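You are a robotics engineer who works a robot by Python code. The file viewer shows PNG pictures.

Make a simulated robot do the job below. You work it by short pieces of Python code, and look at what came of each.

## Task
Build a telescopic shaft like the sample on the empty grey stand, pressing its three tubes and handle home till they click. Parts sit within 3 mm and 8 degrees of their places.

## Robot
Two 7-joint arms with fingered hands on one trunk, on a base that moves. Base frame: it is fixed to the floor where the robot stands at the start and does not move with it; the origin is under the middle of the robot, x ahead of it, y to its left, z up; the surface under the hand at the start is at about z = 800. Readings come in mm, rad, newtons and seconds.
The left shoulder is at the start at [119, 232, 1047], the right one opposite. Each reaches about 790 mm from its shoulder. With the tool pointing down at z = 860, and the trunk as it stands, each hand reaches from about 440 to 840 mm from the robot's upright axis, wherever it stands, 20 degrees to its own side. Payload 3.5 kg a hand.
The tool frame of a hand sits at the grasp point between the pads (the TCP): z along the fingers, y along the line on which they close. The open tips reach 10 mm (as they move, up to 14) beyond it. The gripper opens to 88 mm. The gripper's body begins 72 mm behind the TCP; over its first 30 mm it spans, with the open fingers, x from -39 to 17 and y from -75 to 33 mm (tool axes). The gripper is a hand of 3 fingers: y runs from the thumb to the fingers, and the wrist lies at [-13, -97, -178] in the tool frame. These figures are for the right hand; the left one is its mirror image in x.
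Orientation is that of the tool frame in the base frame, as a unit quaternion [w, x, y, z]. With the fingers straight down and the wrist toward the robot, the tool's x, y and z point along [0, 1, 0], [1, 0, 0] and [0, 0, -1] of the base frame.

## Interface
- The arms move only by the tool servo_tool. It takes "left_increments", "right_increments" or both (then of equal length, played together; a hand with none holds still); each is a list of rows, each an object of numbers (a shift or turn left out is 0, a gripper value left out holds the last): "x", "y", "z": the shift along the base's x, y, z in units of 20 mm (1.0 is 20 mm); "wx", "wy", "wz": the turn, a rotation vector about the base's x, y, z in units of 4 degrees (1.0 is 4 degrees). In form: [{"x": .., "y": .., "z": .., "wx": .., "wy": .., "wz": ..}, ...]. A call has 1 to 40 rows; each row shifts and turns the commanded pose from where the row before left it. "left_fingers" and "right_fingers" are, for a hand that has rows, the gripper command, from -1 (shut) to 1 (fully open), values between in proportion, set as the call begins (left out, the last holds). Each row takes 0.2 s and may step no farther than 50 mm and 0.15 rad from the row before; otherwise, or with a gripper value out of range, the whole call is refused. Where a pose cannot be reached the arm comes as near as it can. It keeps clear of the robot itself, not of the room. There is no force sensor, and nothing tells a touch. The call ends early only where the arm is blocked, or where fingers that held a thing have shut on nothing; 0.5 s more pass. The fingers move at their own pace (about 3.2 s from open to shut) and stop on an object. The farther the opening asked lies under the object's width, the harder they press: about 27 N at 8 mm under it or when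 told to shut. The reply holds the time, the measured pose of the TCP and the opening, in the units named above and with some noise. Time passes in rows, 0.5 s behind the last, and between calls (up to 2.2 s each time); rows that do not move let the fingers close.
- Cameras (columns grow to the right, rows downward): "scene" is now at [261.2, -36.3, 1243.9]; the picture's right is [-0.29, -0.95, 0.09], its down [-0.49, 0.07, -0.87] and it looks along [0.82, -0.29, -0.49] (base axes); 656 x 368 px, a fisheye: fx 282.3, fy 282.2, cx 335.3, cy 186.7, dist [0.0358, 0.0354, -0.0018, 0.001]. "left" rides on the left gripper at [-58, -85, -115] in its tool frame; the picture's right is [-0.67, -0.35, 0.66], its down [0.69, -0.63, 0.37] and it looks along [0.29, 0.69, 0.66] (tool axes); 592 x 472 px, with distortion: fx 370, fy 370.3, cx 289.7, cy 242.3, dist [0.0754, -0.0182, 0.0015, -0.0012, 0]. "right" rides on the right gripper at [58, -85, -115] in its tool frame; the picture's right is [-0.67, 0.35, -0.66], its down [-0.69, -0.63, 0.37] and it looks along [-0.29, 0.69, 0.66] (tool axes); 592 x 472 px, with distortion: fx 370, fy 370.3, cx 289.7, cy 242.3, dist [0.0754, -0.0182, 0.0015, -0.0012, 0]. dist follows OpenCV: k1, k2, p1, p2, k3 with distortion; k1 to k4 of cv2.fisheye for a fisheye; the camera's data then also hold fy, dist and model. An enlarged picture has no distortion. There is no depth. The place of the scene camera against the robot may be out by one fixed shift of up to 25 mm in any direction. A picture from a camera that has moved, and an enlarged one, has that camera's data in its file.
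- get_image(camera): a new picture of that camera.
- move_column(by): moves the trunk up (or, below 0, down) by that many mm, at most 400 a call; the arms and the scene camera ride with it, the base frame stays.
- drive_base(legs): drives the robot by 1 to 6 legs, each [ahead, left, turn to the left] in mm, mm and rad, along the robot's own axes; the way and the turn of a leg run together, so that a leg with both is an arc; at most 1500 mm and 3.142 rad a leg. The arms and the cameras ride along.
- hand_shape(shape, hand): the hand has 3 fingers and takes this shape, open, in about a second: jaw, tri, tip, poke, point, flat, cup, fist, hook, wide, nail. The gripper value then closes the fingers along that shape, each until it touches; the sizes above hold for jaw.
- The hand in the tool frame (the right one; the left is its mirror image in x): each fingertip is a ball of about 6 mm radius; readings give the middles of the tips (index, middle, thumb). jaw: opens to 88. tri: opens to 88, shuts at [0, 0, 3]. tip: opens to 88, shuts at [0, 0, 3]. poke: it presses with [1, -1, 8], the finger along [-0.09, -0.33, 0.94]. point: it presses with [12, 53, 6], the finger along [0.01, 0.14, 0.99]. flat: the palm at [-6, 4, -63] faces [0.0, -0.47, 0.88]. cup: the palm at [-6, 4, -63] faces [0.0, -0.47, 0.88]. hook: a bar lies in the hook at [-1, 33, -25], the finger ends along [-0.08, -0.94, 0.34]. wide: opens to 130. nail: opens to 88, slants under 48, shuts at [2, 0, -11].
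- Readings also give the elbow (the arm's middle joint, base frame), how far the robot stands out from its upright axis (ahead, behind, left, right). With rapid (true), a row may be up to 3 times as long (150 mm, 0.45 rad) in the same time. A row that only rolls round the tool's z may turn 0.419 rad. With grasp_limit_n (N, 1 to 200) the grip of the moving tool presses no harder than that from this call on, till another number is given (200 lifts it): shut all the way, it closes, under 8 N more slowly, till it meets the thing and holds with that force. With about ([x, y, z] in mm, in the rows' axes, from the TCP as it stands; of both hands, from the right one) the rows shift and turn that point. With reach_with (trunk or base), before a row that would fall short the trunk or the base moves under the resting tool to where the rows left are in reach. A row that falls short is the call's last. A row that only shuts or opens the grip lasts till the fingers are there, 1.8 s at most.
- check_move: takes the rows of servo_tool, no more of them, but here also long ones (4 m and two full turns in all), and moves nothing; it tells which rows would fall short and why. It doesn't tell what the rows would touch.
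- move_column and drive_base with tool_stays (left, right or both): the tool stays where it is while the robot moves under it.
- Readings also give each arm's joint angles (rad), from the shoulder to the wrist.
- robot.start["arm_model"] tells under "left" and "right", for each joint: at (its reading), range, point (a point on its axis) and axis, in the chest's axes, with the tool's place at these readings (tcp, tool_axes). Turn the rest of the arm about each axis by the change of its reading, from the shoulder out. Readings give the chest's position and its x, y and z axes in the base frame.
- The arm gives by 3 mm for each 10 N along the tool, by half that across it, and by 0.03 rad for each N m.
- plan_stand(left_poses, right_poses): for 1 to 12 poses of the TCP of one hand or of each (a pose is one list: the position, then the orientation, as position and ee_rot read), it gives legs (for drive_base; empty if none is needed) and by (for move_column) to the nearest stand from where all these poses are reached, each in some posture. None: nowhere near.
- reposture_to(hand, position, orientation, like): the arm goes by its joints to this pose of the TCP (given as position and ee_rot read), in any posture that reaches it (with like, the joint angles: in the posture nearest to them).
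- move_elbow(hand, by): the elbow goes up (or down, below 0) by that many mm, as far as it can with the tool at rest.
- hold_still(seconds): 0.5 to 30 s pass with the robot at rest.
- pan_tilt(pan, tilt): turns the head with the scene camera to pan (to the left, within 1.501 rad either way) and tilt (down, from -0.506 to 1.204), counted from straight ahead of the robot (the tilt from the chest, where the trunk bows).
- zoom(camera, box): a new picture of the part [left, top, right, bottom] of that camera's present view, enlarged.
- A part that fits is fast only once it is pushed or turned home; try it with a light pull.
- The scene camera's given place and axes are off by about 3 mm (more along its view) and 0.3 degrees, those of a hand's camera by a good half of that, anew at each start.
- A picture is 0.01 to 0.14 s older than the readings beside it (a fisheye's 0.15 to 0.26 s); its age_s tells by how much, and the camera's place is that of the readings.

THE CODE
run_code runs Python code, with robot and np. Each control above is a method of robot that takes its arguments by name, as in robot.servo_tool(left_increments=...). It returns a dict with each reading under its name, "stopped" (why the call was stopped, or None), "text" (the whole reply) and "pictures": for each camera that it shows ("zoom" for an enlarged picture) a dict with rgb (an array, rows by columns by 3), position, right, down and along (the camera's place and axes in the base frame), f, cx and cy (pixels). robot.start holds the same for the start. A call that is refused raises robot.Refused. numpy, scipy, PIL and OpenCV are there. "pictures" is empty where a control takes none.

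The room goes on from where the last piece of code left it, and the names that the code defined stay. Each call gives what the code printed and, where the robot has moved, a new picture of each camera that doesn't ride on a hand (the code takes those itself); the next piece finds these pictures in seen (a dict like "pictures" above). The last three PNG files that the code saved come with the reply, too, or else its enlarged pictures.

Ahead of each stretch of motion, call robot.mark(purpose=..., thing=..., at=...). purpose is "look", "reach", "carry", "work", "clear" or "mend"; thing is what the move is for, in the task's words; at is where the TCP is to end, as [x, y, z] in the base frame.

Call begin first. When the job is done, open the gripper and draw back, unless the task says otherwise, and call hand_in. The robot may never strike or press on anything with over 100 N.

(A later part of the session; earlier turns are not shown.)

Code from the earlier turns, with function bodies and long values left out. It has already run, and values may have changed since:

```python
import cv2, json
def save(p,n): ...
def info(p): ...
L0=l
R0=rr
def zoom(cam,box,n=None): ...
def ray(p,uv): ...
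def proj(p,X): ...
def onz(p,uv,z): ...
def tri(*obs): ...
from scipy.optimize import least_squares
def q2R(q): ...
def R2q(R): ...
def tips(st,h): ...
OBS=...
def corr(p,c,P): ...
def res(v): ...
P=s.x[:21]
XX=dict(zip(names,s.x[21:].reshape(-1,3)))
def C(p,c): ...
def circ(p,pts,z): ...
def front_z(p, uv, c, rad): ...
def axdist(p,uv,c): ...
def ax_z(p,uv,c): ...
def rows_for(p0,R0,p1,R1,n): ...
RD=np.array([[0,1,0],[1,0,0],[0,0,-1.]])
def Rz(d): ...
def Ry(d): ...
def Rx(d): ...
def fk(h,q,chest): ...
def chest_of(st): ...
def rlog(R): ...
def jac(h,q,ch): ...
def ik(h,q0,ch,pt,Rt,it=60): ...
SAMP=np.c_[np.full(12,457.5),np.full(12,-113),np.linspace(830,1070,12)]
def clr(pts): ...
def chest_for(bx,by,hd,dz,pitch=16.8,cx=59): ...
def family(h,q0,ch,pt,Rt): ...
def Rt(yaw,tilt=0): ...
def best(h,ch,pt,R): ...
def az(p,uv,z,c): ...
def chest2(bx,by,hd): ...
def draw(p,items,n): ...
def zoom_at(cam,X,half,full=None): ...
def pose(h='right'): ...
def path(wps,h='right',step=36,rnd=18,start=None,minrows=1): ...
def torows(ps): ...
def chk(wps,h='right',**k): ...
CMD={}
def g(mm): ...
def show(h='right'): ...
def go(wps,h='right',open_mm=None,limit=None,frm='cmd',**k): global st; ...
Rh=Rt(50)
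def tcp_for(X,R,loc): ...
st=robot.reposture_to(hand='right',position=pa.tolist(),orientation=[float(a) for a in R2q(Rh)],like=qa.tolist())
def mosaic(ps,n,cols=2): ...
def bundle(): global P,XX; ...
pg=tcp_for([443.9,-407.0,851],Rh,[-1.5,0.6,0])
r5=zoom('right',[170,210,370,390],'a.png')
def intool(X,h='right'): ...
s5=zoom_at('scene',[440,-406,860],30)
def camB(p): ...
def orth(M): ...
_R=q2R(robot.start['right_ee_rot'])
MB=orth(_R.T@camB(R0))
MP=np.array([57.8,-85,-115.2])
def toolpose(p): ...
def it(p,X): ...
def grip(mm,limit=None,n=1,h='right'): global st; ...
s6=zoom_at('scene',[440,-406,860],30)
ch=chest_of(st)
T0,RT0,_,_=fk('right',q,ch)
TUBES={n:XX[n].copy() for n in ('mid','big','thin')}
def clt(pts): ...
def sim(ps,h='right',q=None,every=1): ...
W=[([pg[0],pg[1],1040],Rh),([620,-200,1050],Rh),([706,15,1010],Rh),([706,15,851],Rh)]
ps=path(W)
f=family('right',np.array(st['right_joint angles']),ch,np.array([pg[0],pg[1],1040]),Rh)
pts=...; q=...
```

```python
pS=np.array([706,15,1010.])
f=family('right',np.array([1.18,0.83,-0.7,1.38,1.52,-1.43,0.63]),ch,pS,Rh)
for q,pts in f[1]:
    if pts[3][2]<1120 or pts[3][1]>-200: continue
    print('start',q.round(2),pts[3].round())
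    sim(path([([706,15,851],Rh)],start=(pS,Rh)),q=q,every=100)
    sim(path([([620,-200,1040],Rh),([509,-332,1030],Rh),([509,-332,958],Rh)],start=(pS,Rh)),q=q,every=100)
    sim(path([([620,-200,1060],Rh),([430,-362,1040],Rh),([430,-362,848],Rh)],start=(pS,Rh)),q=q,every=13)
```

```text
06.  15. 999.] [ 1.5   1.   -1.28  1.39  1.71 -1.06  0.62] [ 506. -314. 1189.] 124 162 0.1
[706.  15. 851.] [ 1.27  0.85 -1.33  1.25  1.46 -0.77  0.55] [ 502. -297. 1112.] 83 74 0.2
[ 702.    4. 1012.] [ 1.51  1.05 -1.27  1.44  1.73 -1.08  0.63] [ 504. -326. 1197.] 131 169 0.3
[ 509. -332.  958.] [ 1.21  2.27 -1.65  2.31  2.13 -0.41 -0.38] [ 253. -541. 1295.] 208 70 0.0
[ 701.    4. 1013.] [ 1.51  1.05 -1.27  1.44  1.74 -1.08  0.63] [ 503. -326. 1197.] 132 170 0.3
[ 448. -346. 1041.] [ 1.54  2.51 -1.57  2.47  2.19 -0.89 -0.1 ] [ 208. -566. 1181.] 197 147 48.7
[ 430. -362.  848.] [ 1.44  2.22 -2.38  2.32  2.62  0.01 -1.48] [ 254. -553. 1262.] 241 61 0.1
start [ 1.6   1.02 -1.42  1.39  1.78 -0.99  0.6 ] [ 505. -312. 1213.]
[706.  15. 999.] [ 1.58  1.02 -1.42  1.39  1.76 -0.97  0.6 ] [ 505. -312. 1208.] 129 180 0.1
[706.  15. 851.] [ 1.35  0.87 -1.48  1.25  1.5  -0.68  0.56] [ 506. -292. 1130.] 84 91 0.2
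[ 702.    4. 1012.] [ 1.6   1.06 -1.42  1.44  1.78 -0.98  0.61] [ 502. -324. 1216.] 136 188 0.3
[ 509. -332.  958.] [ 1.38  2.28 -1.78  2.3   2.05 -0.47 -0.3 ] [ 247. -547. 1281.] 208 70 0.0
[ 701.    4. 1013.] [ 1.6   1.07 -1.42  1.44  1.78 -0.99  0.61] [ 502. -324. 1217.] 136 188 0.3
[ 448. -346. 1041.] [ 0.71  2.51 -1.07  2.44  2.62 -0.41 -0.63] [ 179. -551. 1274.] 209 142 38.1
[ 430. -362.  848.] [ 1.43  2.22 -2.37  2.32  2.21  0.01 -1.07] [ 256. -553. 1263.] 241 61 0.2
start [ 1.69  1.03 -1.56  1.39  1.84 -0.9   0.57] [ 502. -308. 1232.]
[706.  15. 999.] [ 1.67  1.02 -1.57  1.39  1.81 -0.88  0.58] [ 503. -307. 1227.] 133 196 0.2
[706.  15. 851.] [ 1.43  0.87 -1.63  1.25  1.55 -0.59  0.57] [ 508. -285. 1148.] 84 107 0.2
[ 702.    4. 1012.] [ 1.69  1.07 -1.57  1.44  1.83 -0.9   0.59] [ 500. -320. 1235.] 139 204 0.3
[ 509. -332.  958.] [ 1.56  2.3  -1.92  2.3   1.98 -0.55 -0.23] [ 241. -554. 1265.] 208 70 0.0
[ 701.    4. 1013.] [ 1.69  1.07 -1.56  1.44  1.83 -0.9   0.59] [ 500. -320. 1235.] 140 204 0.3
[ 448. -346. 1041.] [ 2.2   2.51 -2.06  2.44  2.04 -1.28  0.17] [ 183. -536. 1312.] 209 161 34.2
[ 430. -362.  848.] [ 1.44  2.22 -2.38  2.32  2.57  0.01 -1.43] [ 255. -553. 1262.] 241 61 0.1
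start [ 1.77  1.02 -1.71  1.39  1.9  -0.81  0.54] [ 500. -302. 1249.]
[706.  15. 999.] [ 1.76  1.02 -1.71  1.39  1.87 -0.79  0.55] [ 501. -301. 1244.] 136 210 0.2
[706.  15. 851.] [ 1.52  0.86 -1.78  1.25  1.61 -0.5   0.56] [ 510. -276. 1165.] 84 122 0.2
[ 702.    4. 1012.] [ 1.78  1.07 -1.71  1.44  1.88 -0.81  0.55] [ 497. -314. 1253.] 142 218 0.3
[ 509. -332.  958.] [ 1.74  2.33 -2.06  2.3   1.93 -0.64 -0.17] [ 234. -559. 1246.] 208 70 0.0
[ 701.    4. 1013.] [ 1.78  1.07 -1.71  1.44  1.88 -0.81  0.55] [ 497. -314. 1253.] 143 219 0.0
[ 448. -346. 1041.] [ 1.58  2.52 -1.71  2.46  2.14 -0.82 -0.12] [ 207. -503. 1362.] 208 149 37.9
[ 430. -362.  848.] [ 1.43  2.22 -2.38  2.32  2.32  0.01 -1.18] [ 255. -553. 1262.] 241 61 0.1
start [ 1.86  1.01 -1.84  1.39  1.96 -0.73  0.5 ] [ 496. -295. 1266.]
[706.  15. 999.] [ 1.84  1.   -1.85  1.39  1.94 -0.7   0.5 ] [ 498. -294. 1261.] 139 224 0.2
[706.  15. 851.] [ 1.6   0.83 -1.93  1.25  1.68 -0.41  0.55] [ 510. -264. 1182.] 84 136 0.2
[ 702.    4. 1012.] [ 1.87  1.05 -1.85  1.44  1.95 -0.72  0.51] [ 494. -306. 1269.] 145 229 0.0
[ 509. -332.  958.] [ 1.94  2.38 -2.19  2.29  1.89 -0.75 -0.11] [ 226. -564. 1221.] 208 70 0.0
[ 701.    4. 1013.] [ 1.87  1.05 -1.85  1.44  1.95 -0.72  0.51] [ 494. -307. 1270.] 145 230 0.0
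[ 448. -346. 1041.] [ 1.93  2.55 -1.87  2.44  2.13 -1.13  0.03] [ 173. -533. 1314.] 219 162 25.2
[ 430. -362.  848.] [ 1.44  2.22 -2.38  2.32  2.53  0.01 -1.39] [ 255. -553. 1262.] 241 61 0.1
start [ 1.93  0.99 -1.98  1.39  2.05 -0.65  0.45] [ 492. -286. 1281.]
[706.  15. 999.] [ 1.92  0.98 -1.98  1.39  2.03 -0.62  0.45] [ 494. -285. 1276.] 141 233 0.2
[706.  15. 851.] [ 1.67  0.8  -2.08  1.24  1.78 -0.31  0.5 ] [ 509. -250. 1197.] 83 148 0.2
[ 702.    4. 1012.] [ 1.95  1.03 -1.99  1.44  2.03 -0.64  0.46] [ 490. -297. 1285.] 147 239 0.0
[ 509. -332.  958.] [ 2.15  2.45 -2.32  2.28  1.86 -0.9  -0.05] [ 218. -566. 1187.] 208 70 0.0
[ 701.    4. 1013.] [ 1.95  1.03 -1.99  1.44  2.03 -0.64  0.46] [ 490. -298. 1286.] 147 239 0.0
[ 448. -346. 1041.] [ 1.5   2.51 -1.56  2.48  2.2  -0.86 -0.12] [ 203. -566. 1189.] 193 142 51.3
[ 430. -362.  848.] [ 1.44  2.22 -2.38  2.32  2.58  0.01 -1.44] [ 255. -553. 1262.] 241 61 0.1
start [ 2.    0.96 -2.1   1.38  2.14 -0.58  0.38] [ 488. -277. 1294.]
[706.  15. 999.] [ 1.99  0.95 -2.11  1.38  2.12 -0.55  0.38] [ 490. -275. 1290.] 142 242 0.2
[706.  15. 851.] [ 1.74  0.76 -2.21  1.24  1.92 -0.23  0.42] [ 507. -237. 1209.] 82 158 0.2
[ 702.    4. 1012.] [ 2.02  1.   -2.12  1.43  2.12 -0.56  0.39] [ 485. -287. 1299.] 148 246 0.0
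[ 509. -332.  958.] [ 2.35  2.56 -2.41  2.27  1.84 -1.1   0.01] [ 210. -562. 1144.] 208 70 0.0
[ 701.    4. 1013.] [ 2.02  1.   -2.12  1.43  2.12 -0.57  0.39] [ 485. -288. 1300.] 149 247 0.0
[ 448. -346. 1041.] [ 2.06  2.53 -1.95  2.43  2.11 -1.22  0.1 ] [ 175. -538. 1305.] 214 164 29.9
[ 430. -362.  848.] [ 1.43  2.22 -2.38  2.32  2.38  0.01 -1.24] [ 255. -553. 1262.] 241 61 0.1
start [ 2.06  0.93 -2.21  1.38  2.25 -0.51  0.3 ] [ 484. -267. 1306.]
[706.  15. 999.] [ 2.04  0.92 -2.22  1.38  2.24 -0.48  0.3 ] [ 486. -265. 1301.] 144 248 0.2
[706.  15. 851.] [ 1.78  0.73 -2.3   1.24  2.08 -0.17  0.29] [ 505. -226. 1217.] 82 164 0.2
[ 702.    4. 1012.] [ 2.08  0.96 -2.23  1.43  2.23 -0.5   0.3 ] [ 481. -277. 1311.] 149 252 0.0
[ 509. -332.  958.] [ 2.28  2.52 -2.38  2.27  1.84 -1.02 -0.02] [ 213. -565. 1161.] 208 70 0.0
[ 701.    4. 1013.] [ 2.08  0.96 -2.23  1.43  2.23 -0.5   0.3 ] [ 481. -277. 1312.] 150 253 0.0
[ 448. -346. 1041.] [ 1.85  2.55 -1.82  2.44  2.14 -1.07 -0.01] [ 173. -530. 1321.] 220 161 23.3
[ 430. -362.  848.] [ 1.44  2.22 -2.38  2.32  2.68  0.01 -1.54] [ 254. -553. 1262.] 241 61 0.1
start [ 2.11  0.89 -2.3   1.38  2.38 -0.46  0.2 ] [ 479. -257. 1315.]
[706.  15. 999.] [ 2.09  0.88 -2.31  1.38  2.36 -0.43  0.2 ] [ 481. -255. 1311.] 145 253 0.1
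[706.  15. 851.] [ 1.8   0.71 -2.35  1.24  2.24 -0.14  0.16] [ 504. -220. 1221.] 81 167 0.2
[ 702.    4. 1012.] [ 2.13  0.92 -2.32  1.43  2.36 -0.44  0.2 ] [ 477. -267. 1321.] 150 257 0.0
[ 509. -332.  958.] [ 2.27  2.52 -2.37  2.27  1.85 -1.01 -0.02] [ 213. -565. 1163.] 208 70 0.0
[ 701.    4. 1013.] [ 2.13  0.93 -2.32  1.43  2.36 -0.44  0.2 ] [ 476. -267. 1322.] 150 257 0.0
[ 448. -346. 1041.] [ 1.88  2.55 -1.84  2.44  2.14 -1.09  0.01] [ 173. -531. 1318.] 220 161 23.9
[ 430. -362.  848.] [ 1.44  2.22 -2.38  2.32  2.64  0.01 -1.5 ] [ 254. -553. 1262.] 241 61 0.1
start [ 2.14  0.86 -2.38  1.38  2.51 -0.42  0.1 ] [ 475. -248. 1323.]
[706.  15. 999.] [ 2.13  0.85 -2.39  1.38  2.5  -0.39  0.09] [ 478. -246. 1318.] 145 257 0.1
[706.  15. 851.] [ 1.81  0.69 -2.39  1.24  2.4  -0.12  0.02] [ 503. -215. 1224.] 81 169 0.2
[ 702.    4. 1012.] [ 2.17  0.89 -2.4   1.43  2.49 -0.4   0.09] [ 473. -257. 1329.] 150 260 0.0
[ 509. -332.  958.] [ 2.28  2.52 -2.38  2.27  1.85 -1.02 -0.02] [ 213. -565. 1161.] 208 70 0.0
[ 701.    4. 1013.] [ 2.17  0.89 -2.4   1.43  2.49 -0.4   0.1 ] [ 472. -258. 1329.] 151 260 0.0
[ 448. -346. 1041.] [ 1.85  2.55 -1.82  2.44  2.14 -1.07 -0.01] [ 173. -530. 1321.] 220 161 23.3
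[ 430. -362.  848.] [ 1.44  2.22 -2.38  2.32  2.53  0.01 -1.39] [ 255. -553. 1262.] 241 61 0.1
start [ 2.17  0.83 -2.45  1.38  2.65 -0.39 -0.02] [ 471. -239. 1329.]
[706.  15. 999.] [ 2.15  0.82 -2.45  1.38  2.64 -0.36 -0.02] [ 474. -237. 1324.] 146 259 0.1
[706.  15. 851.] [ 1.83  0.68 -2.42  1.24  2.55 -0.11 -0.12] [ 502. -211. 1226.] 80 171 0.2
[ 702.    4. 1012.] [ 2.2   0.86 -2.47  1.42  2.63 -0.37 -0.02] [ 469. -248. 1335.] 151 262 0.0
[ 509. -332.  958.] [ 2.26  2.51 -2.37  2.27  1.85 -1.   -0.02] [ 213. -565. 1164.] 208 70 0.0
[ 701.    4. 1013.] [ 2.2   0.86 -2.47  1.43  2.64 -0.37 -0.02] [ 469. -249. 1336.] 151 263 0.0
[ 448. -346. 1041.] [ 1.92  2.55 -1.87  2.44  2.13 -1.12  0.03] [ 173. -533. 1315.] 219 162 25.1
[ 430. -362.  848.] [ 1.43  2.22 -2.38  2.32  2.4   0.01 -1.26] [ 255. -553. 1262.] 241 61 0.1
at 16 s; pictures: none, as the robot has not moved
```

```python
HANDPTS=np.array([[0,0,0],[0,35,-20],[0,-45,-30],[0,35,-70],[10,-70,-90],[58,-85,-115],[-13,-97,-178],[-30,-20,-100]],float)
def clh(T,RT,extra=None):
    H=HANDPTS if extra is None else np.vstack([HANDPTS,extra])
    return np.linalg.norm((T+H@RT.T)[:,None]-SAMP[None],axis=2).min()-40
def jpath(qb,qa=None,extra=None,h='right'):
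    qa=np.array(st[h+'_joint angles']) if qa is None else qa
    for t in np.linspace(0,1,9):
        T,RT,pts,_=fk(h,qa+(qb-qa)*t,chest_of(st)); print(T.round(),'tilt',round(np.degrees(np.arccos(-RT[2,2]*0.9999))),pts[3].round(),round(clr(pts)),round(clt(pts)),round(clh(T,RT,extra)))
qS=ik('right',[1.45,0.99,-1.2,1.39,1.7,-1.11,0.62],ch,pS,Rh)[0]
qup=sim(path([([pg[0],pg[1],1030],Rh)]),every=100)
jpath(qS,qup)
```

```text
[ 442. -406.  863.] [-0.43  0.46  0.84  2.21  1.89 -1.89 -0.14] [ 122. -472.  936.] 267 70 0.0
[ 442. -406. 1030.] [-0.61  0.92  1.19  2.29  2.35 -1.87  0.23] [ 158. -565. 1055.] 270 174 0.0
[ 442. -406. 1030.] tilt 1 [ 158. -565. 1055.] 270 174 227
[ 490. -347. 1005.] tilt 13 [ 217. -546. 1018.] 254 109 179
[ 532. -275.  989.] tilt 22 [ 279. -518.  997.] 203 71 133
[ 563. -197.  981.] tilt 28 [ 340. -484.  994.] 153 42 95
[ 584. -123.  977.] tilt 29 [ 395. -446. 1008.] 115 18 81
[601. -59. 975.] tilt 26 [ 441. -407. 1036.] 100 28 58
[622. -13. 975.] tilt 20 [ 475. -371. 1077.] 102 55 75
[656.  12. 983.] tilt 11 [ 497. -339. 1128.] 105 101 110
[ 706.   15. 1010.] tilt 1 [ 506. -314. 1184.] 126 157 148
at 16 s; pictures: none, as the robot has not moved
```

```python
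pH=tcp_for([706.6,14.8,853],Rh,[-2,0.6,0])
robot.mark(purpose='carry',thing='hub onto the empty grey stand',at=pH.tolist())
W=[([pg[0],pg[1],1050],Rh),([625,-205,1055],Rh),([pH[0],pH[1],1015],Rh)]
c=robot.check_move(right_increments=torows(path(W)))['text']; print(c)
if c.startswith('every'):
    go(W,rnd=22)
    if not st['stopped']:
        st=robot.move_elbow(hand='right',by=float(1185-st['right_elbow'][2])); show()
f=robot.get_image(camera='right')['pictures']['right']; save(f,'a.png')
r7=zoom('right',[170,210,370,390],'b.png')
L3=robot.get_image(camera='left')['pictures']['left']; save(L3,'c.png')
```

```text
every row is in reach
right fingertips at the last pose, as now bent (base frame): [[708.0, 27.0, 1013.0], [719.0, 16.0, 1013.0], [696.0, 3.0, 1014.0]]
t 21.3 stopped None pos [ 705.7   13.8 1014.8] cmd [ 704.7   15.6 1015. ] rot err deg [ 0.04  0.11 -0.13] grip 13.6 [[5.1, 10.9, 2.6], [-9.8, 10.0, 2.3], [0.3, -14.9, 1.5]]
   q [1.22, 0.859, -0.702, 1.426, 1.56, -1.485, 0.684] elbow [504.6, -305.9, 1117.3] clear 104 chest [60.0, -76.2, 1165.1]
t 22.3 stopped None pos [ 705.7   14.6 1014.5] cmd [ 704.7   15.6 1015. ] rot err deg [ 0.11 -0.04 -0.13] grip 13.4 [[5.6, 11.9, 3.0], [-8.8, 9.9, 2.9], [0.3, -14.9, 1.5]]
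   q [1.429, 1.002, -1.112, 1.431, 1.681, -1.189, 0.667] elbow [510.1, -323.4, 1182.0] clear 125 chest [58.8, -76.0, 1166.2]
at 22 s; pictures: scene, a.png, b.png, c.png
```

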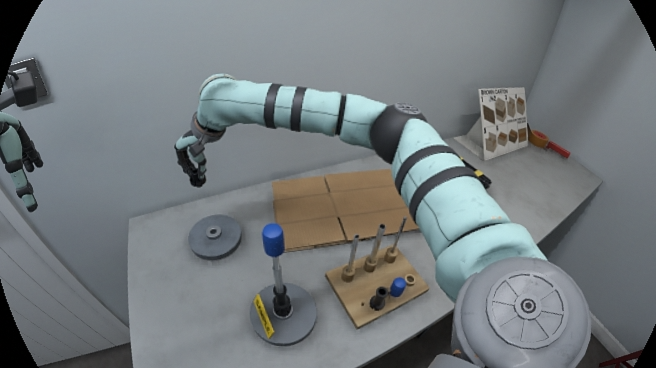

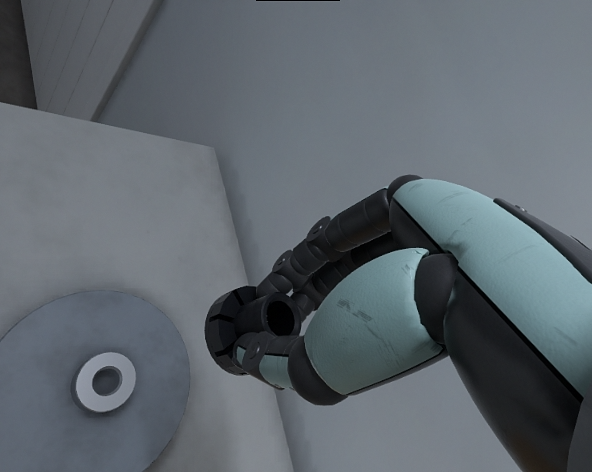

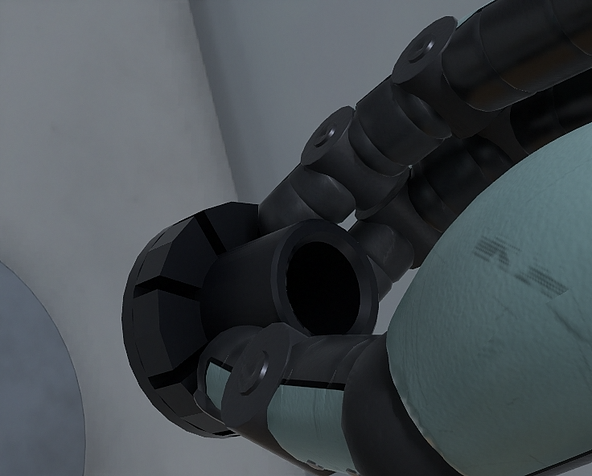

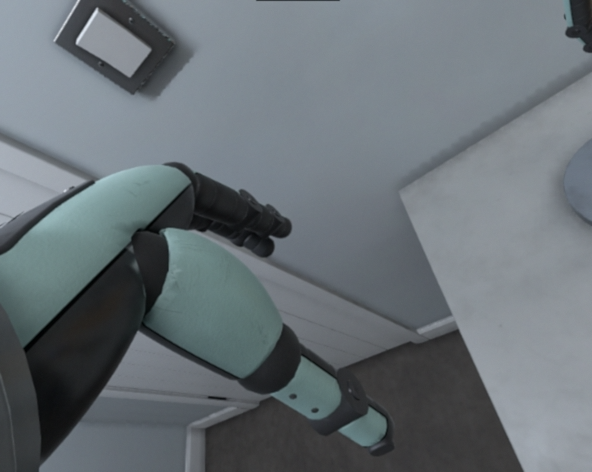

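```python
s7a=zoom_at('scene',[444,-407,828],16); s7b=zoom_at('scene',[706,15,1005],18); mosaic([s7a,s7b],'a.png')
r7s=zoom_at('right',XX['stand'],50); draw(C(r7s,'r'),[(XX['stand'],40),(XX['stand'],20)],'b.png')
_R=q2R(robot.start['left_ee_rot']); MBL=orth(_R.T@camB(L0)); MPL=np.array([-58,-85,-115.])
def lcam(pt,R):
    p=dict(L0); p['position']=pt+R@MPL; p['right'],p['down'],p['along']=(R@MBL).T; return p
qL=np.array(st['left_joint angles']); ch=chest_of(st)
print('L shoulder',fk('left',qL,ch)[2][1])
for cam,yw,pit in [((520,270,1080),-40,-25),((540,290,1050),-45,-30),((560,290,1020),-45,-35),((530,280,1000),-42,-38),((500,260,1000),-35,-38)]:
    R=Rz(yw)@Ry(pit)@RD; pt=np.array(cam)-R@MPL
    print(cam,yw,pit,'tcp',pt.round(),proj(lcam(pt,R),[[707,15,z] for z in (820,900,990,1090)]).round().tolist())
    ps=path([(pt,R)],'left'); sim(ps,'left',every=100); print(robot.check_move(left_increments=torows(ps))['text'])
```

```text
L shoulder [  12.518  158.663 1188.704]
(520, 270, 1080) -40 -25 tcp [ 654.  234. 1012.] [[552.0, 216.0], [498.0, 156.0], [429.0, 77.0], [336.0, -35.0]]
[ 504.  188. 1190.] [ 2.08  0.89 -1.37  1.69  1.97 -1.71  1.77] [ 196.  353. 1330.] 314 515 0.2
[ 654.  234. 1012.] [ 1.35  0.52 -0.79  0.85  2.16 -1.02 -0.63] [ 251.  337. 1111.] 377 550 0.0
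every row is in reach
left fingertips at the last pose, as now bent (base frame): [[683.0, 202.0, 1032.0], [693.0, 211.0, 1032.0], [617.0, 263.0, 991.0]]
(540, 290, 1050) -45 -30 tcp [674. 238. 993.] [[564.0, 219.0], [503.0, 154.0], [429.0, 72.0], [333.0, -37.0]]
[ 504.  188. 1190.] [ 2.08  0.89 -1.37  1.69  1.96 -1.71  1.77] [ 196.  353. 1330.] 314 515 0.2
[674. 238. 993.] [ 1.5   0.28 -0.62  0.19  2.41 -1.27 -1.08] [ 293.  268. 1137.] 350 544 1.0
every row is in reach
left fingertips at the last pose, as now bent (base frame): [[699.0, 204.0, 1018.0], [710.0, 213.0, 1018.0], [642.0, 269.0, 969.0]]
(560, 290, 1020) -45 -35 tcp [697. 235. 975.] [[607.0, 215.0], [535.0, 140.0], [450.0, 49.0], [346.0, -68.0]]
[ 505.  188. 1189.] [ 2.07  0.89 -1.37  1.69  1.96 -1.71  1.77] [ 197.  353. 1329.] 313 515 0.2
[697. 235. 975.] [ 1.43  0.35 -0.98  0.38  2.77 -1.02 -1.23] [ 280.  287. 1112.] 370 550 19.3
left hand would fall short: row 14, 15 (row 14: the arm is stretched; short by 8.0 mm and 0.035 rad; the last pose is in reach with the trunk moved by -150.0 mm; with reach_with the robot looks for a place from which the rows are in reach)
left fingertips at the last pose, as now bent (base frame): [[720.0, 203.0, 1003.0], [731.0, 212.0, 1003.0], [666.0, 264.0, 947.0]]
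(530, 280, 1000) -42 -38 tcp [671. 231. 962.] [[588.0, 222.0], [513.0, 149.0], [428.0, 62.0], [328.0, -44.0]]
[ 504.  188. 1189.] [ 2.07  0.89 -1.37  1.69  1.96 -1.71  1.78] [ 196.  353. 1330.] 313 514 0.2
[671. 231. 962.] [ 1.28  0.34 -0.6   0.51  2.42 -1.06 -1.15] [ 264.  297. 1077.] 383 550 0.3
every row is in reach
left fingertips at the last pose, as now bent (base frame): [[696.0, 201.0, 992.0], [706.0, 211.0, 992.0], [641.0, 258.0, 932.0]]
(500, 260, 1000) -35 -38 tcp [646. 228. 962.] [[591.0, 218.0], [517.0, 145.0], [432.0, 58.0], [332.0, -48.0]]
[ 504.  188. 1188.] [ 2.07  0.9  -1.37  1.7   1.96 -1.71  1.78] [ 196.  354. 1329.] 312 514 0.2
[646. 228. 962.] [ 1.14  0.56 -0.8   1.02  2.26 -0.66 -0.94] [ 214.  352. 1053.] 367 533 0.0
every row is in reach
left fingertips at the last pose, as now bent (base frame): [[674.0, 202.0, 992.0], [683.0, 212.0, 992.0], [613.0, 251.0, 932.0]]
at 22 s; pictures: scene, a.png, b.png
```

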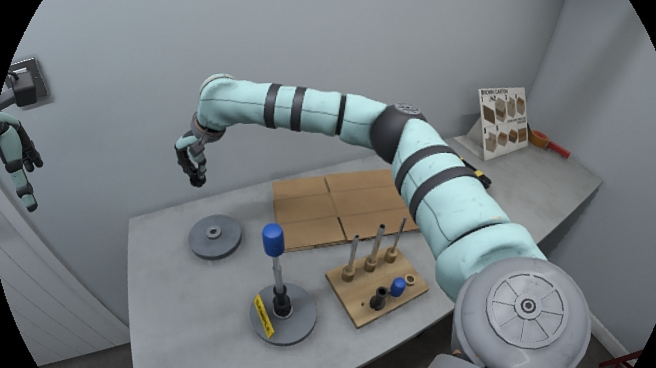

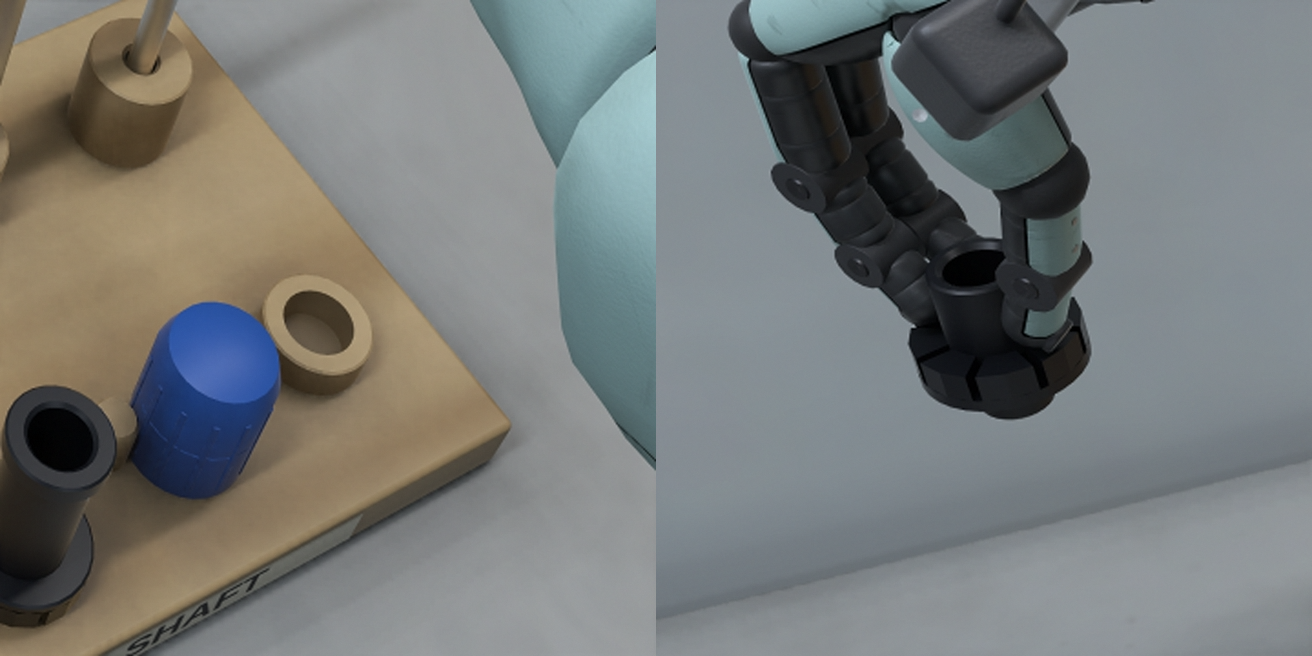

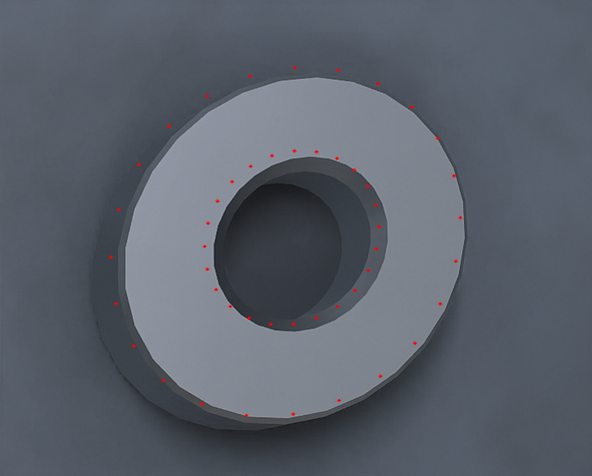

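```python
OBS['stand']+=[('r',r7s,(300,244))]
cam=np.array([505,275,1040.])
def fL(v):
    R=Rz(v[0])@Ry(v[1])@RD; pt=cam-R@MPL
    return (proj(lcam(pt,R),[[707,15,820],[707,15,1090]])-[[520,305],[310,55]]).ravel()
v=least_squares(fL,[-45,-40]).x; print(v,fL(v))
RL=Rz(v[0])@Ry(v[1])@RD; pL=cam-RL@MPL
ps=path([(pL,RL)],'left'); sim(ps,'left',every=4)
c=robot.check_move(left_increments=torows(ps))['text']; print(c)
if c.startswith('every'):
    robot.mark(purpose='look',thing='side view of the fits on the empty stand',at=pL.tolist())
    go([(pL,RL)],'left')
    robot.mark(purpose='carry',thing='hub onto the empty grey stand',at=pH.tolist())
    go([([pH[0]+0.5,pH[1]-0.5,873],Rh)],step=28)
L4=robot.get_image(camera='left')['pictures']['left']; save(L4,'a.png')
l8=zoom_at('left',[707,15,850],48); r8=zoom('right',[150,240,350,400]); s8=zoom_at('scene',[707,15,850],16)
mosaic([l8,r8],'b.png'); save(s8,'c.png')
```

```text
[-49.158 -36.487] [  8.344 -16.003  -6.425  13.82 ]
[ 503.  188. 1190.] [ 2.08  0.9  -1.37  1.69  1.97 -1.71  1.78] [ 196.  353. 1330.] 313 515 0.2
[ 540.  193. 1139.] [ 1.77  0.95 -1.21  1.77  1.59 -1.31  1.38] [ 193.  393. 1257.] 304 506 0.0
[ 579.  200. 1083.] [ 1.48  0.91 -1.1   1.64  1.49 -0.81  0.69] [ 189.  408. 1181.] 315 510 0.1
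[ 618.  206. 1027.] [ 1.25  0.68 -0.85  1.24  2.11 -0.77 -0.48] [ 210.  377. 1097.] 348 528 0.1
[638. 209. 998.] [ 1.23  0.47 -0.67  0.84  2.39 -1.09 -0.93] [ 242.  332. 1075.] 372 541 0.0
every row is in reach
left fingertips at the last pose, as now bent (base frame): [[659.0, 176.0, 1027.0], [670.0, 184.0, 1027.0], [610.0, 240.0, 969.0]]
t 26.8 stopped None pos [636.5 210.8 999.7] cmd [638.3 209.5 998.1] rot err deg [-0.    0.13 -0.07] grip 87.5 [[-5.4, 49.1, 2.4], [8.9, 50.6, 2.9], [-0.3, -49.4, 1.0]]
   q [1.21, 0.492, -0.644, 0.899, 2.351, -1.089, -0.897] elbow [235.2, 338.0, 1072.0] clear 372 chest [59.2, -75.7, 1166.2]
t 28.8 stopped None pos [703.8  15.1 871.6] cmd [705.2  15.1 873. ] rot err deg [ 0.11 -0.04 -0.13] grip 12.7 [[5.6, 11.9, 3.0], [-9.8, 10.6, 3.3], [-1.4, -14.7, 2.3]]
   q [1.211, 0.881, -1.171, 1.339, 1.408, -0.909, 0.6] elbow [502.0, -310.7, 1106.8] clear 83 chest [60.0, -76.8, 1167.2]
at 29 s; pictures: scene, a.png, b.png, c.png
```

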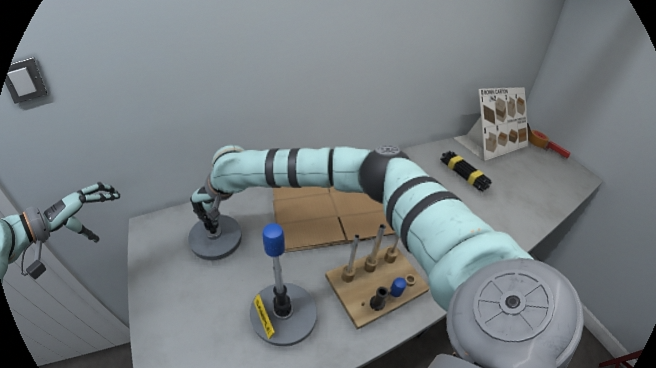

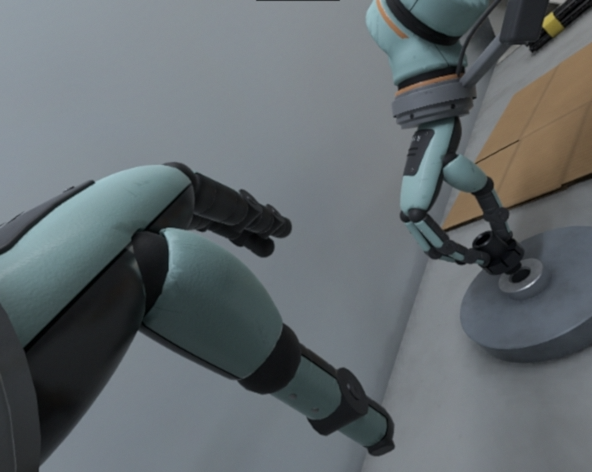

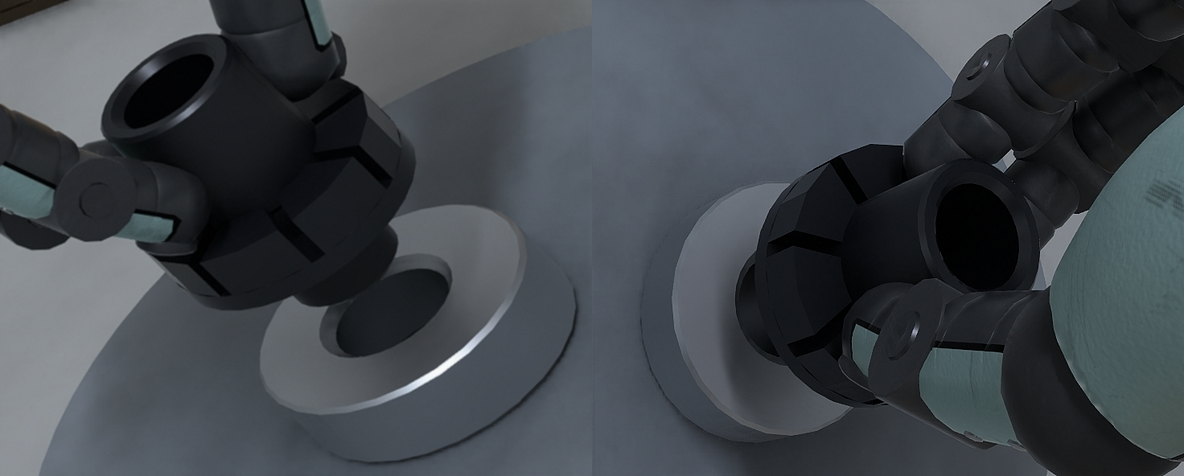

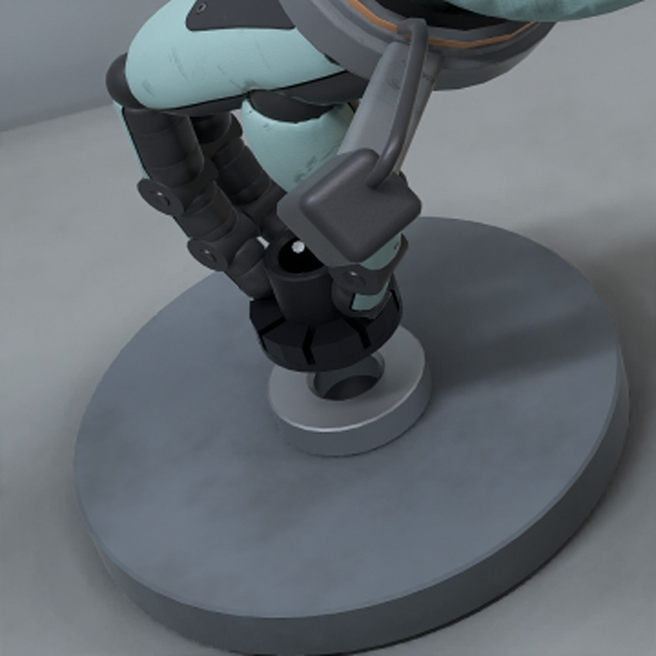

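```python
def latn(p,c):
    d=np.asarray(c,float)[:2]-p['position'][:2]; d/=np.linalg.norm(d); return np.array([d[1],-d[0],0])
def rect(p,c,z0,z1,half=25,sc=10,gam=0.6,grid=True):
    n=latn(p,c); U,Z=np.meshgrid(np.arange(-half*sc,half*sc)/sc,z1-np.arange(int((z1-z0)*sc))/sc)
    X=np.array([c[0],c[1],0])+U.reshape(-1,1)*n+Z.reshape(-1,1)*np.array([0,0,1])
    uv=proj(p,X).reshape(U.shape+(2,)).astype(np.float32)
    im=cv2.remap(np.asarray(p['rgb']).astype(np.uint8),uv[...,0],uv[...,1],cv2.INTER_CUBIC)
    im=(255*(im/255.)**gam).astype(np.uint8)
    if grid:
        for u in range(-half+half%5,half,5):
            x=int((u+half)*sc)
            im[::(6 if u==0 else 14),x]=(255,0,0) if u==0 else (255,255,0)
        for z in range(int(np.ceil(z0/10))*10,int(z1),10):
            y=int((z1-z)*sc); cv2.line(im,(0,y),(14,y),(255,255,0),1); cv2.putText(im,str(z),(16,y+4),0,0.4,(255,255,0),1)
    return im
OBS['stand']+=[('l',l8,(387,306)),('s',s8,(345,374))]
OBS['hub8']=[('l',l8,(165,89)),('r',r8,(388,235))]
import io,contextlib
with contextlib.redirect_stdout(io.StringIO()): bundle()
print(P); print({k:XX[k].round(1) for k in ('stand','hub8','hub','big','mid','thin','runner','handle')}); print(it(r8,XX['hub8']),toolpose(r8)[0])
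ST=XX['stand']
V=[C(l8,'l'),C(r8,'r'),C(s8,'s')]
print([latn(p,ST) for p in V])
mosaic([rect(p,ST,805,895,sc=8) for p in V],'a.png',3)
```

```text
[-0.52  -0.822 -2.409 -0.087  0.11   0.066 -1.193  2.137 -0.998  0.052 -0.126  0.044  2.187 -3.599  1.712 -0.013  0.082 -0.011  5.164  7.616  8.221]
{'stand': array([705.9,  14.1, 831.7]), 'hub8': array([705.9,  14.5, 879. ]), 'hub': array([ 443.3, -406.7,  858.6]), 'big': array([ 508.7, -332.1,  968.3]), 'mid': array([ 500.5, -272.9,  968.2]), 'thin': array([ 514.9, -391. ,  967.9]), 'runner': array([ 417. , -309.3,  874.4]), 'handle': array([ 430.1, -362.4,  860.4])}
[-2.7  2.  -6.7] [702.509  14.663 872.235]
[array([-0.796, -0.606,  0.   ]), array([ 0.233, -0.972,  0.   ]), array([ 0.195, -0.981,  0.   ])]
at 29 s; pictures: a.png
```

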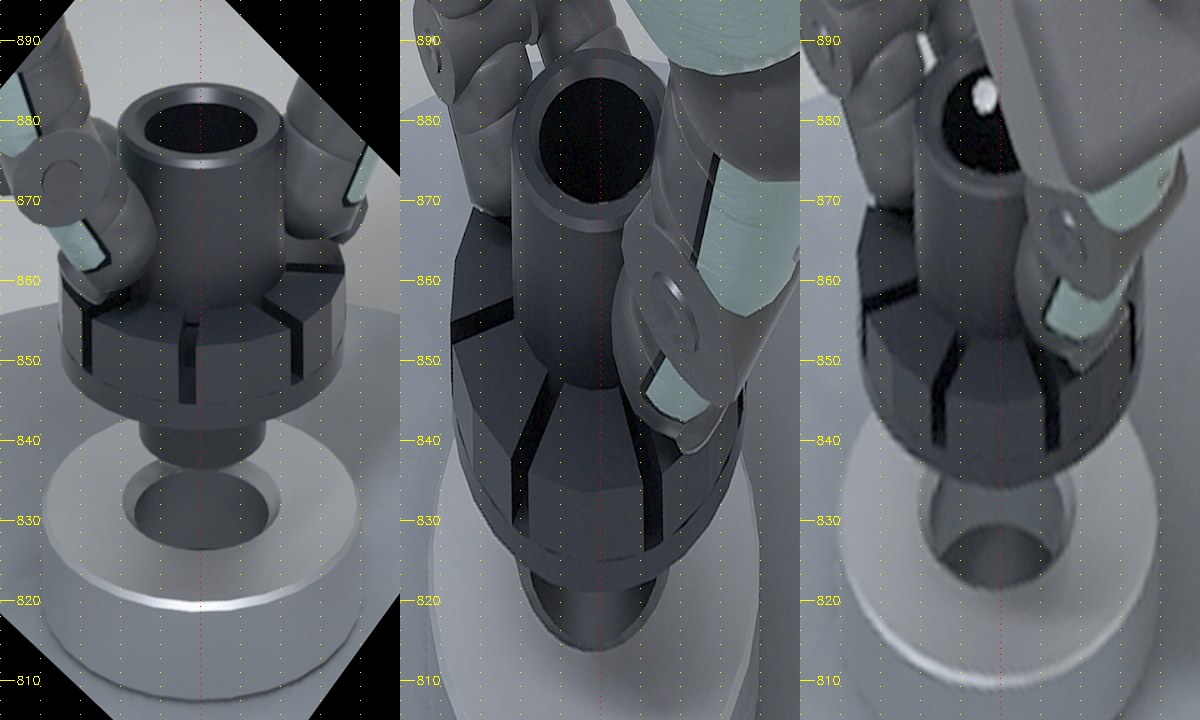

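```python
def rel(d,rot=None,**k):
    p,R=CMD['right']; return go([(p+np.array(d,float),R if rot is None else rot@R)],**k)
def views(zc,z0,z1,half=25,sc=8,hl=48,hr=100,n='a.png',c=None):
    c=ST if c is None else c; X=[c[0],c[1],zc]
    raw=[zoom_at('left',X,hl),zoom_at('right',X,hr),zoom_at('scene',X,max(16,hl/3))]
    V=[C(p,k) for p,k in zip(raw,'lrs')]
    mosaic([rect(p,c,z0,z1,half,sc) for p in V],n,3)
    print('settled tcp',toolpose(raw[1])[0].round(1))
    return V,raw
rel([0,0,-20.3],step=5)
V,raw=views(848,805,885)
```

```text
t 30.5 stopped None pos [704.9  15.7 854.5] cmd [705.2  15.1 852.7] rot err deg [ 0.11 -0.04 -0.13] grip 12.7 [[5.6, 11.9, 3.0], [-9.8, 10.6, 3.3], [0.2, -14.6, 2.0]]
   q [1.187, 0.85, -1.175, 1.297, 1.384, -0.874, 0.576] elbow [496.6, -304.3, 1093.9] clear 82 chest [59.5, -77.1, 1167.2]
settled tcp [704.9  15.8 853.6]
at 30 s; pictures: scene, a.png
```

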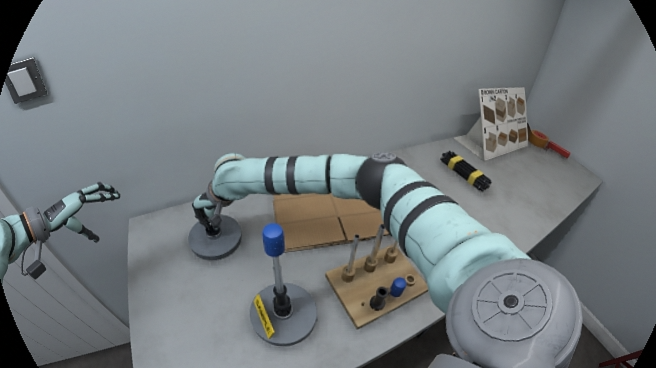

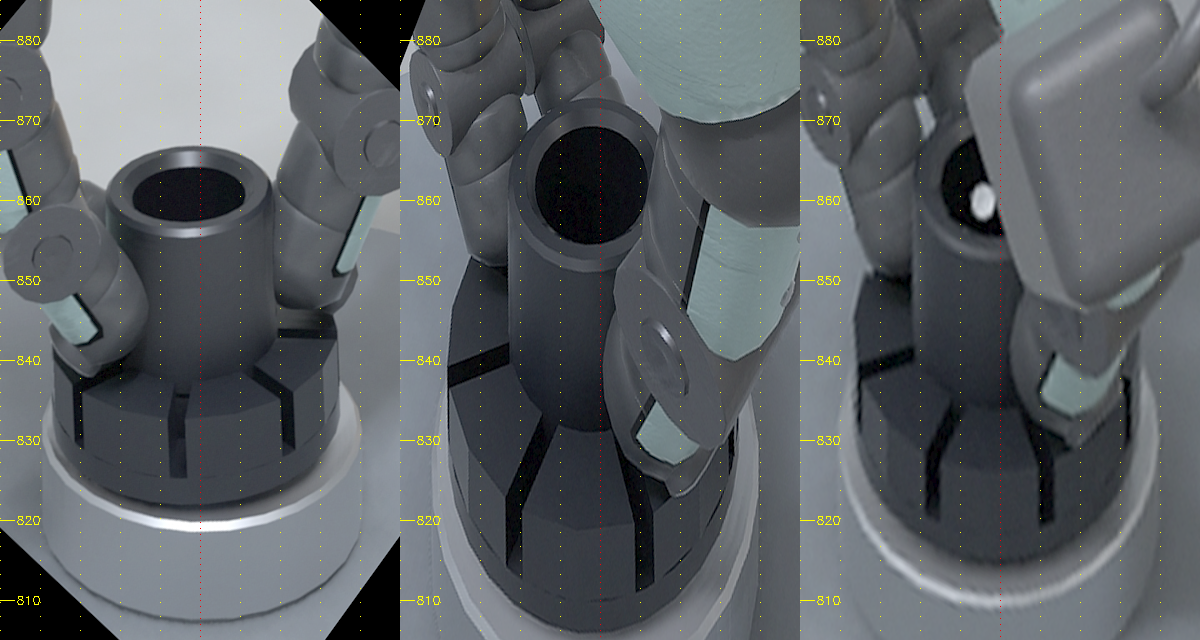

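```python
def go(wps,h='right',open_mm=None,limit=None,tail=None,dry=False,**k):
    global st
    ps=path(wps,h,start=CMD.get(h),**k)
    if tail:
        for d in tail: ps.append((ps[-1][0]+np.array(d,float),ps[-1][1]))
    a={h+'_increments':torows(ps)}
    if len(ps)>8 or dry:
        c=robot.check_move(**a)['text']
        if dry: print(c); sim(ps,h,every=3); return ps
        assert c.startswith('every'),c
    if open_mm is not None: a[h+'_fingers']=g(open_mm)
    if limit: a['grasp_limit_n']=limit
    st=robot.servo_tool(**a); CMD[h]=ps[-1]
    show(h)
    if st['stopped']: print(st['text'])
    return st
robot.mark(purpose='clear',thing='hub',at=[705,15,1000])
grip(38)
go([([705,15,960],Rh)])
V,raw=views(848,805,885,hr=55)
pb=tcp_for([508.7,-332.1,948],Rh,[-2,0.8,0])
ps=go([([700,5,1020],Rh),([620,-200,1035],Rh),([pb[0],pb[1],1025],Rh),(pb+[0,0,6],Rh)],tail=[[0,0,-4],[0,0,-2]],dry=True)
```

```text
t 31.9 stopped None pos [705.8  15.2 852.3] cmd [705.2  15.1 852.7] rot err deg [ 0.11 -0.04 -0.13] grip 37.1 [[4.2, 25.1, 2.9], [-9.4, 24.5, 3.1], [0.2, -26.0, 1.8]]
   q [1.185, 0.85, -1.175, 1.297, 1.382, -0.871, 0.574] elbow [497.6, -305.4, 1096.9] clear 82 chest [59.9, -76.9, 1167.2]
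t 33.4 stopped None pos [705.8  14.5 961.8] cmd [705.  15. 960.] rot err deg [ 0.11 -0.04 -0.13] grip 37.7 [[4.2, 25.1, 2.9], [-9.4, 24.5, 3.1], [-0.7, -26.1, 2.8]]
   q [1.351, 0.974, -1.15, 1.428, 1.574, -1.073, 0.653] elbow [505.9, -320.1, 1154.3] clear 105 chest [60.0, -76.9, 1167.1]
settled tcp [705.3  14.5 959.3]
every row is in reach
right fingertips at the last pose, as now bent (base frame): [[519.0, -309.0, 945.0], [530.0, -318.0, 945.0], [490.0, -351.0, 945.0]]
[704.  13. 972.] [ 1.36  0.98 -1.15  1.42  1.6  -1.09  0.64] [ 508. -318. 1158.] 109 131 0.2
[ 684.  -37. 1023.] [ 1.38  1.18 -1.1   1.62  1.72 -1.17  0.68] [ 494. -372. 1189.] 137 164 0.0
[ 646. -134. 1030.] [ 1.24  1.53 -1.04  1.9   1.81 -1.06  0.58] [ 440. -459. 1215.] 129 181 0.0
[ 598. -226. 1033.] [ 1.08  1.91 -1.03  2.11  1.98 -0.83  0.3 ] [ 355. -516. 1265.] 154 150 0.1
[ 530. -305. 1027.] [ 1.07  2.3  -1.26  2.29  2.3  -0.59 -0.23] [ 255. -529. 1318.] 198 136 0.1
[ 507. -331.  966.] [ 1.07  2.3  -1.53  2.32  2.24 -0.37 -0.48] [ 253. -533. 1311.] 208 79 0.0
[ 507. -331.  948.] [ 1.04  2.26 -1.56  2.32  2.18 -0.3  -0.49] [ 265. -533. 1307.] 206 61 0.0
at 33 s; pictures: scene, a.png
```

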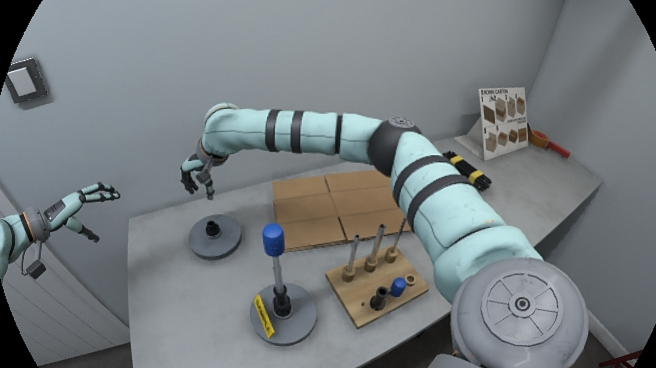

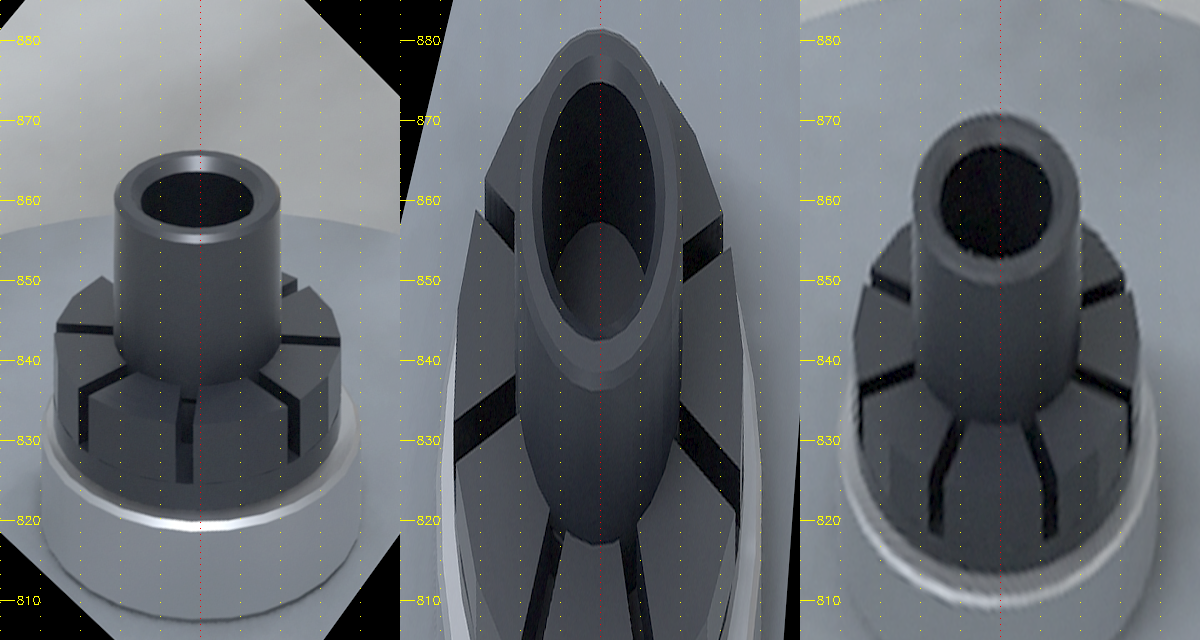

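```python
robot.mark(purpose='reach',thing='thick tube',at=pb.tolist())
go([([700,5,1020],Rh),([620,-200,1035],Rh),([pb[0],pb[1],1025],Rh),(pb+[0,0,6],Rh)],tail=[[0,0,-4],[0,0,-2]])
r9=zoom('right',[190,220,400,400]); s9=zoom_at('scene',[509,-332,955],24); mosaic([r9,s9],'a.png')
print(toolpose(r9)[0], it(r9,XX['big']))
f=robot.get_image(camera='right')['pictures']['right']; draw(C(f,'r'),[(XX['big'],14),(XX['bigs'],14),(XX['mid'],10.4),(XX['mids'],10.4)],'b.png')
```

```text
t 37.5 stopped None pos [ 507.  -332.3  947.7] cmd [ 506.7 -331.4  948. ] rot err deg [ 0.11 -0.04 -0.13] grip 37.7 [[4.2, 25.1, 2.9], [-9.4, 24.5, 3.1], [-0.7, -26.1, 2.8]]
   q [1.082, 2.274, -1.587, 2.325, 2.169, -0.318, -0.473] elbow [258.7, -533.3, 1306.5] clear 209 chest [59.6, -79.1, 1165.9]
[ 506.086 -331.216  948.057] [ -2.5   1.  -20.3]
at 37 s; pictures: scene, a.png, b.png
```

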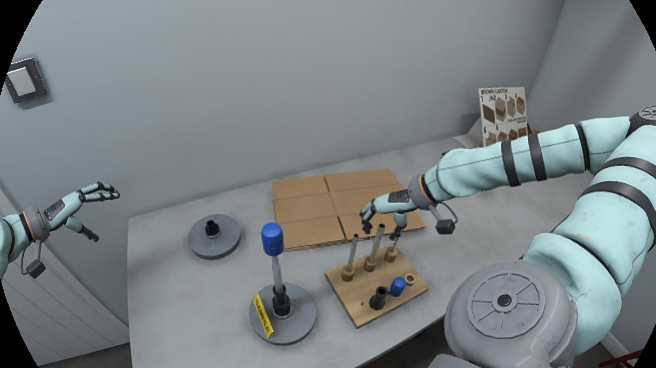

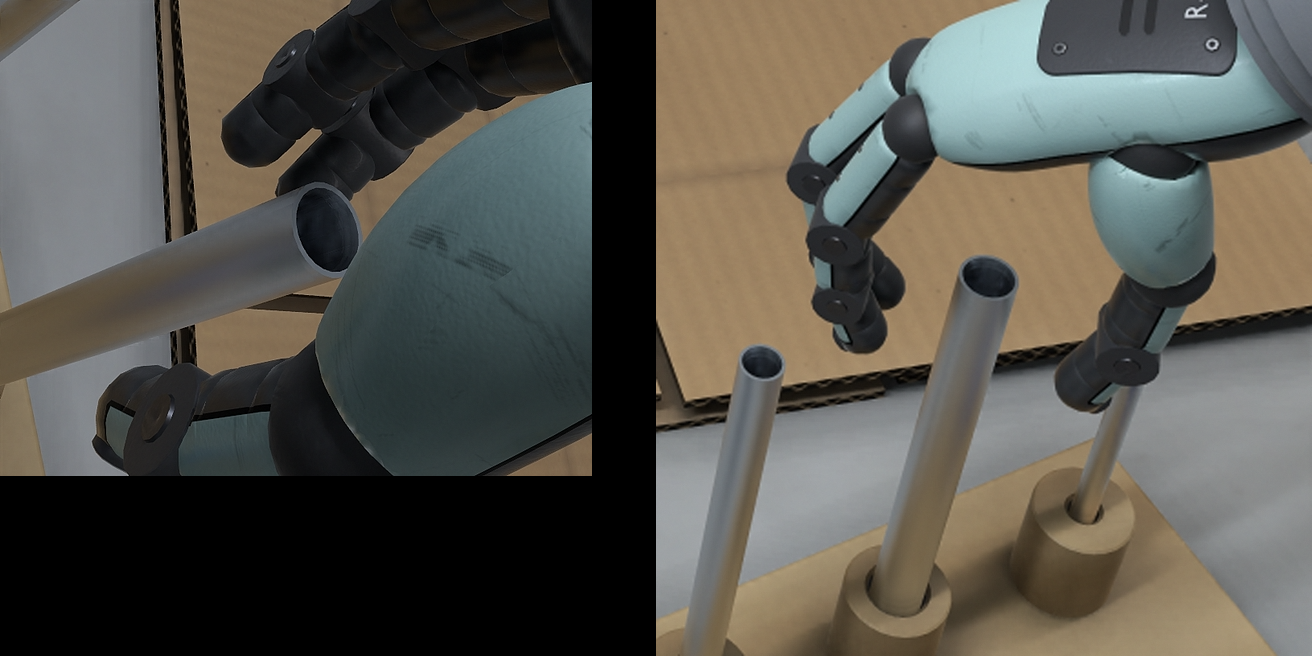

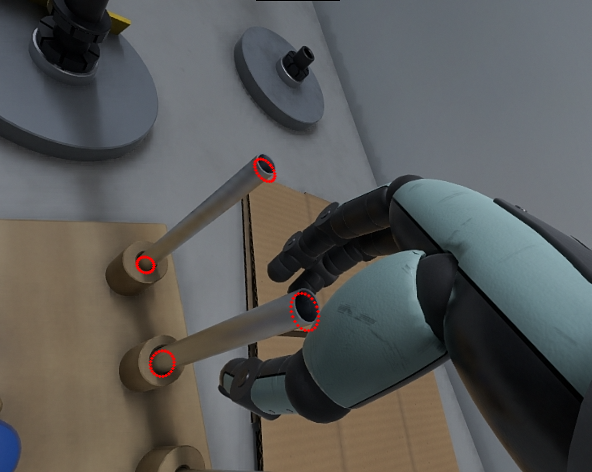

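```python
X,e=tri((C(r9,'r'),(328,230)),(C(s9,'s'),(333,277))); print(X,e,it(r9,X),it(r9,onz(C(r9,'r'),(328,230),968.3)))
print(circ(C(r9,'r'),[(320,183),(292,218),(338,278),(363,243)],968.3))
OBS['big']+=[('r',r9,(328,230)),('s',s9,(333,277))]; OBS['mid']+=[('s',s9,(107,362))]
loc=it(r9,X)
if abs(loc[0]+2)<1.6 and abs(loc[1]-0.8)<2:
    grip(0,limit=20)
    r10=zoom('right',[190,220,400,400]); s10=zoom_at('scene',[509,-332,955],24); mosaic([r10,s10],'a.png')
```

```text
[ 508.1 -330.8  970.6] [0.0, 0.0] [ -1.2   1.6 -22.5] [ -2.6   3.6 -20.2]
(array([ 510.5, -330.1]), np.float64(13.7))
t 39.6 stopped None pos [ 507.1 -332.3  947.8] cmd [ 506.7 -331.4  948. ] rot err deg [ 0.11 -0.04 -0.13] grip 5.6 [[1.4, 9.1, 2.7], [-8.3, 5.9, 3.0], [4.3, -9.1, 1.9]]
   q [1.082, 2.276, -1.587, 2.327, 2.168, -0.316, -0.473] elbow [258.7, -533.3, 1306.5] clear 209 chest [59.6, -79.1, 1165.9]
at 40 s; pictures: scene, a.png
```

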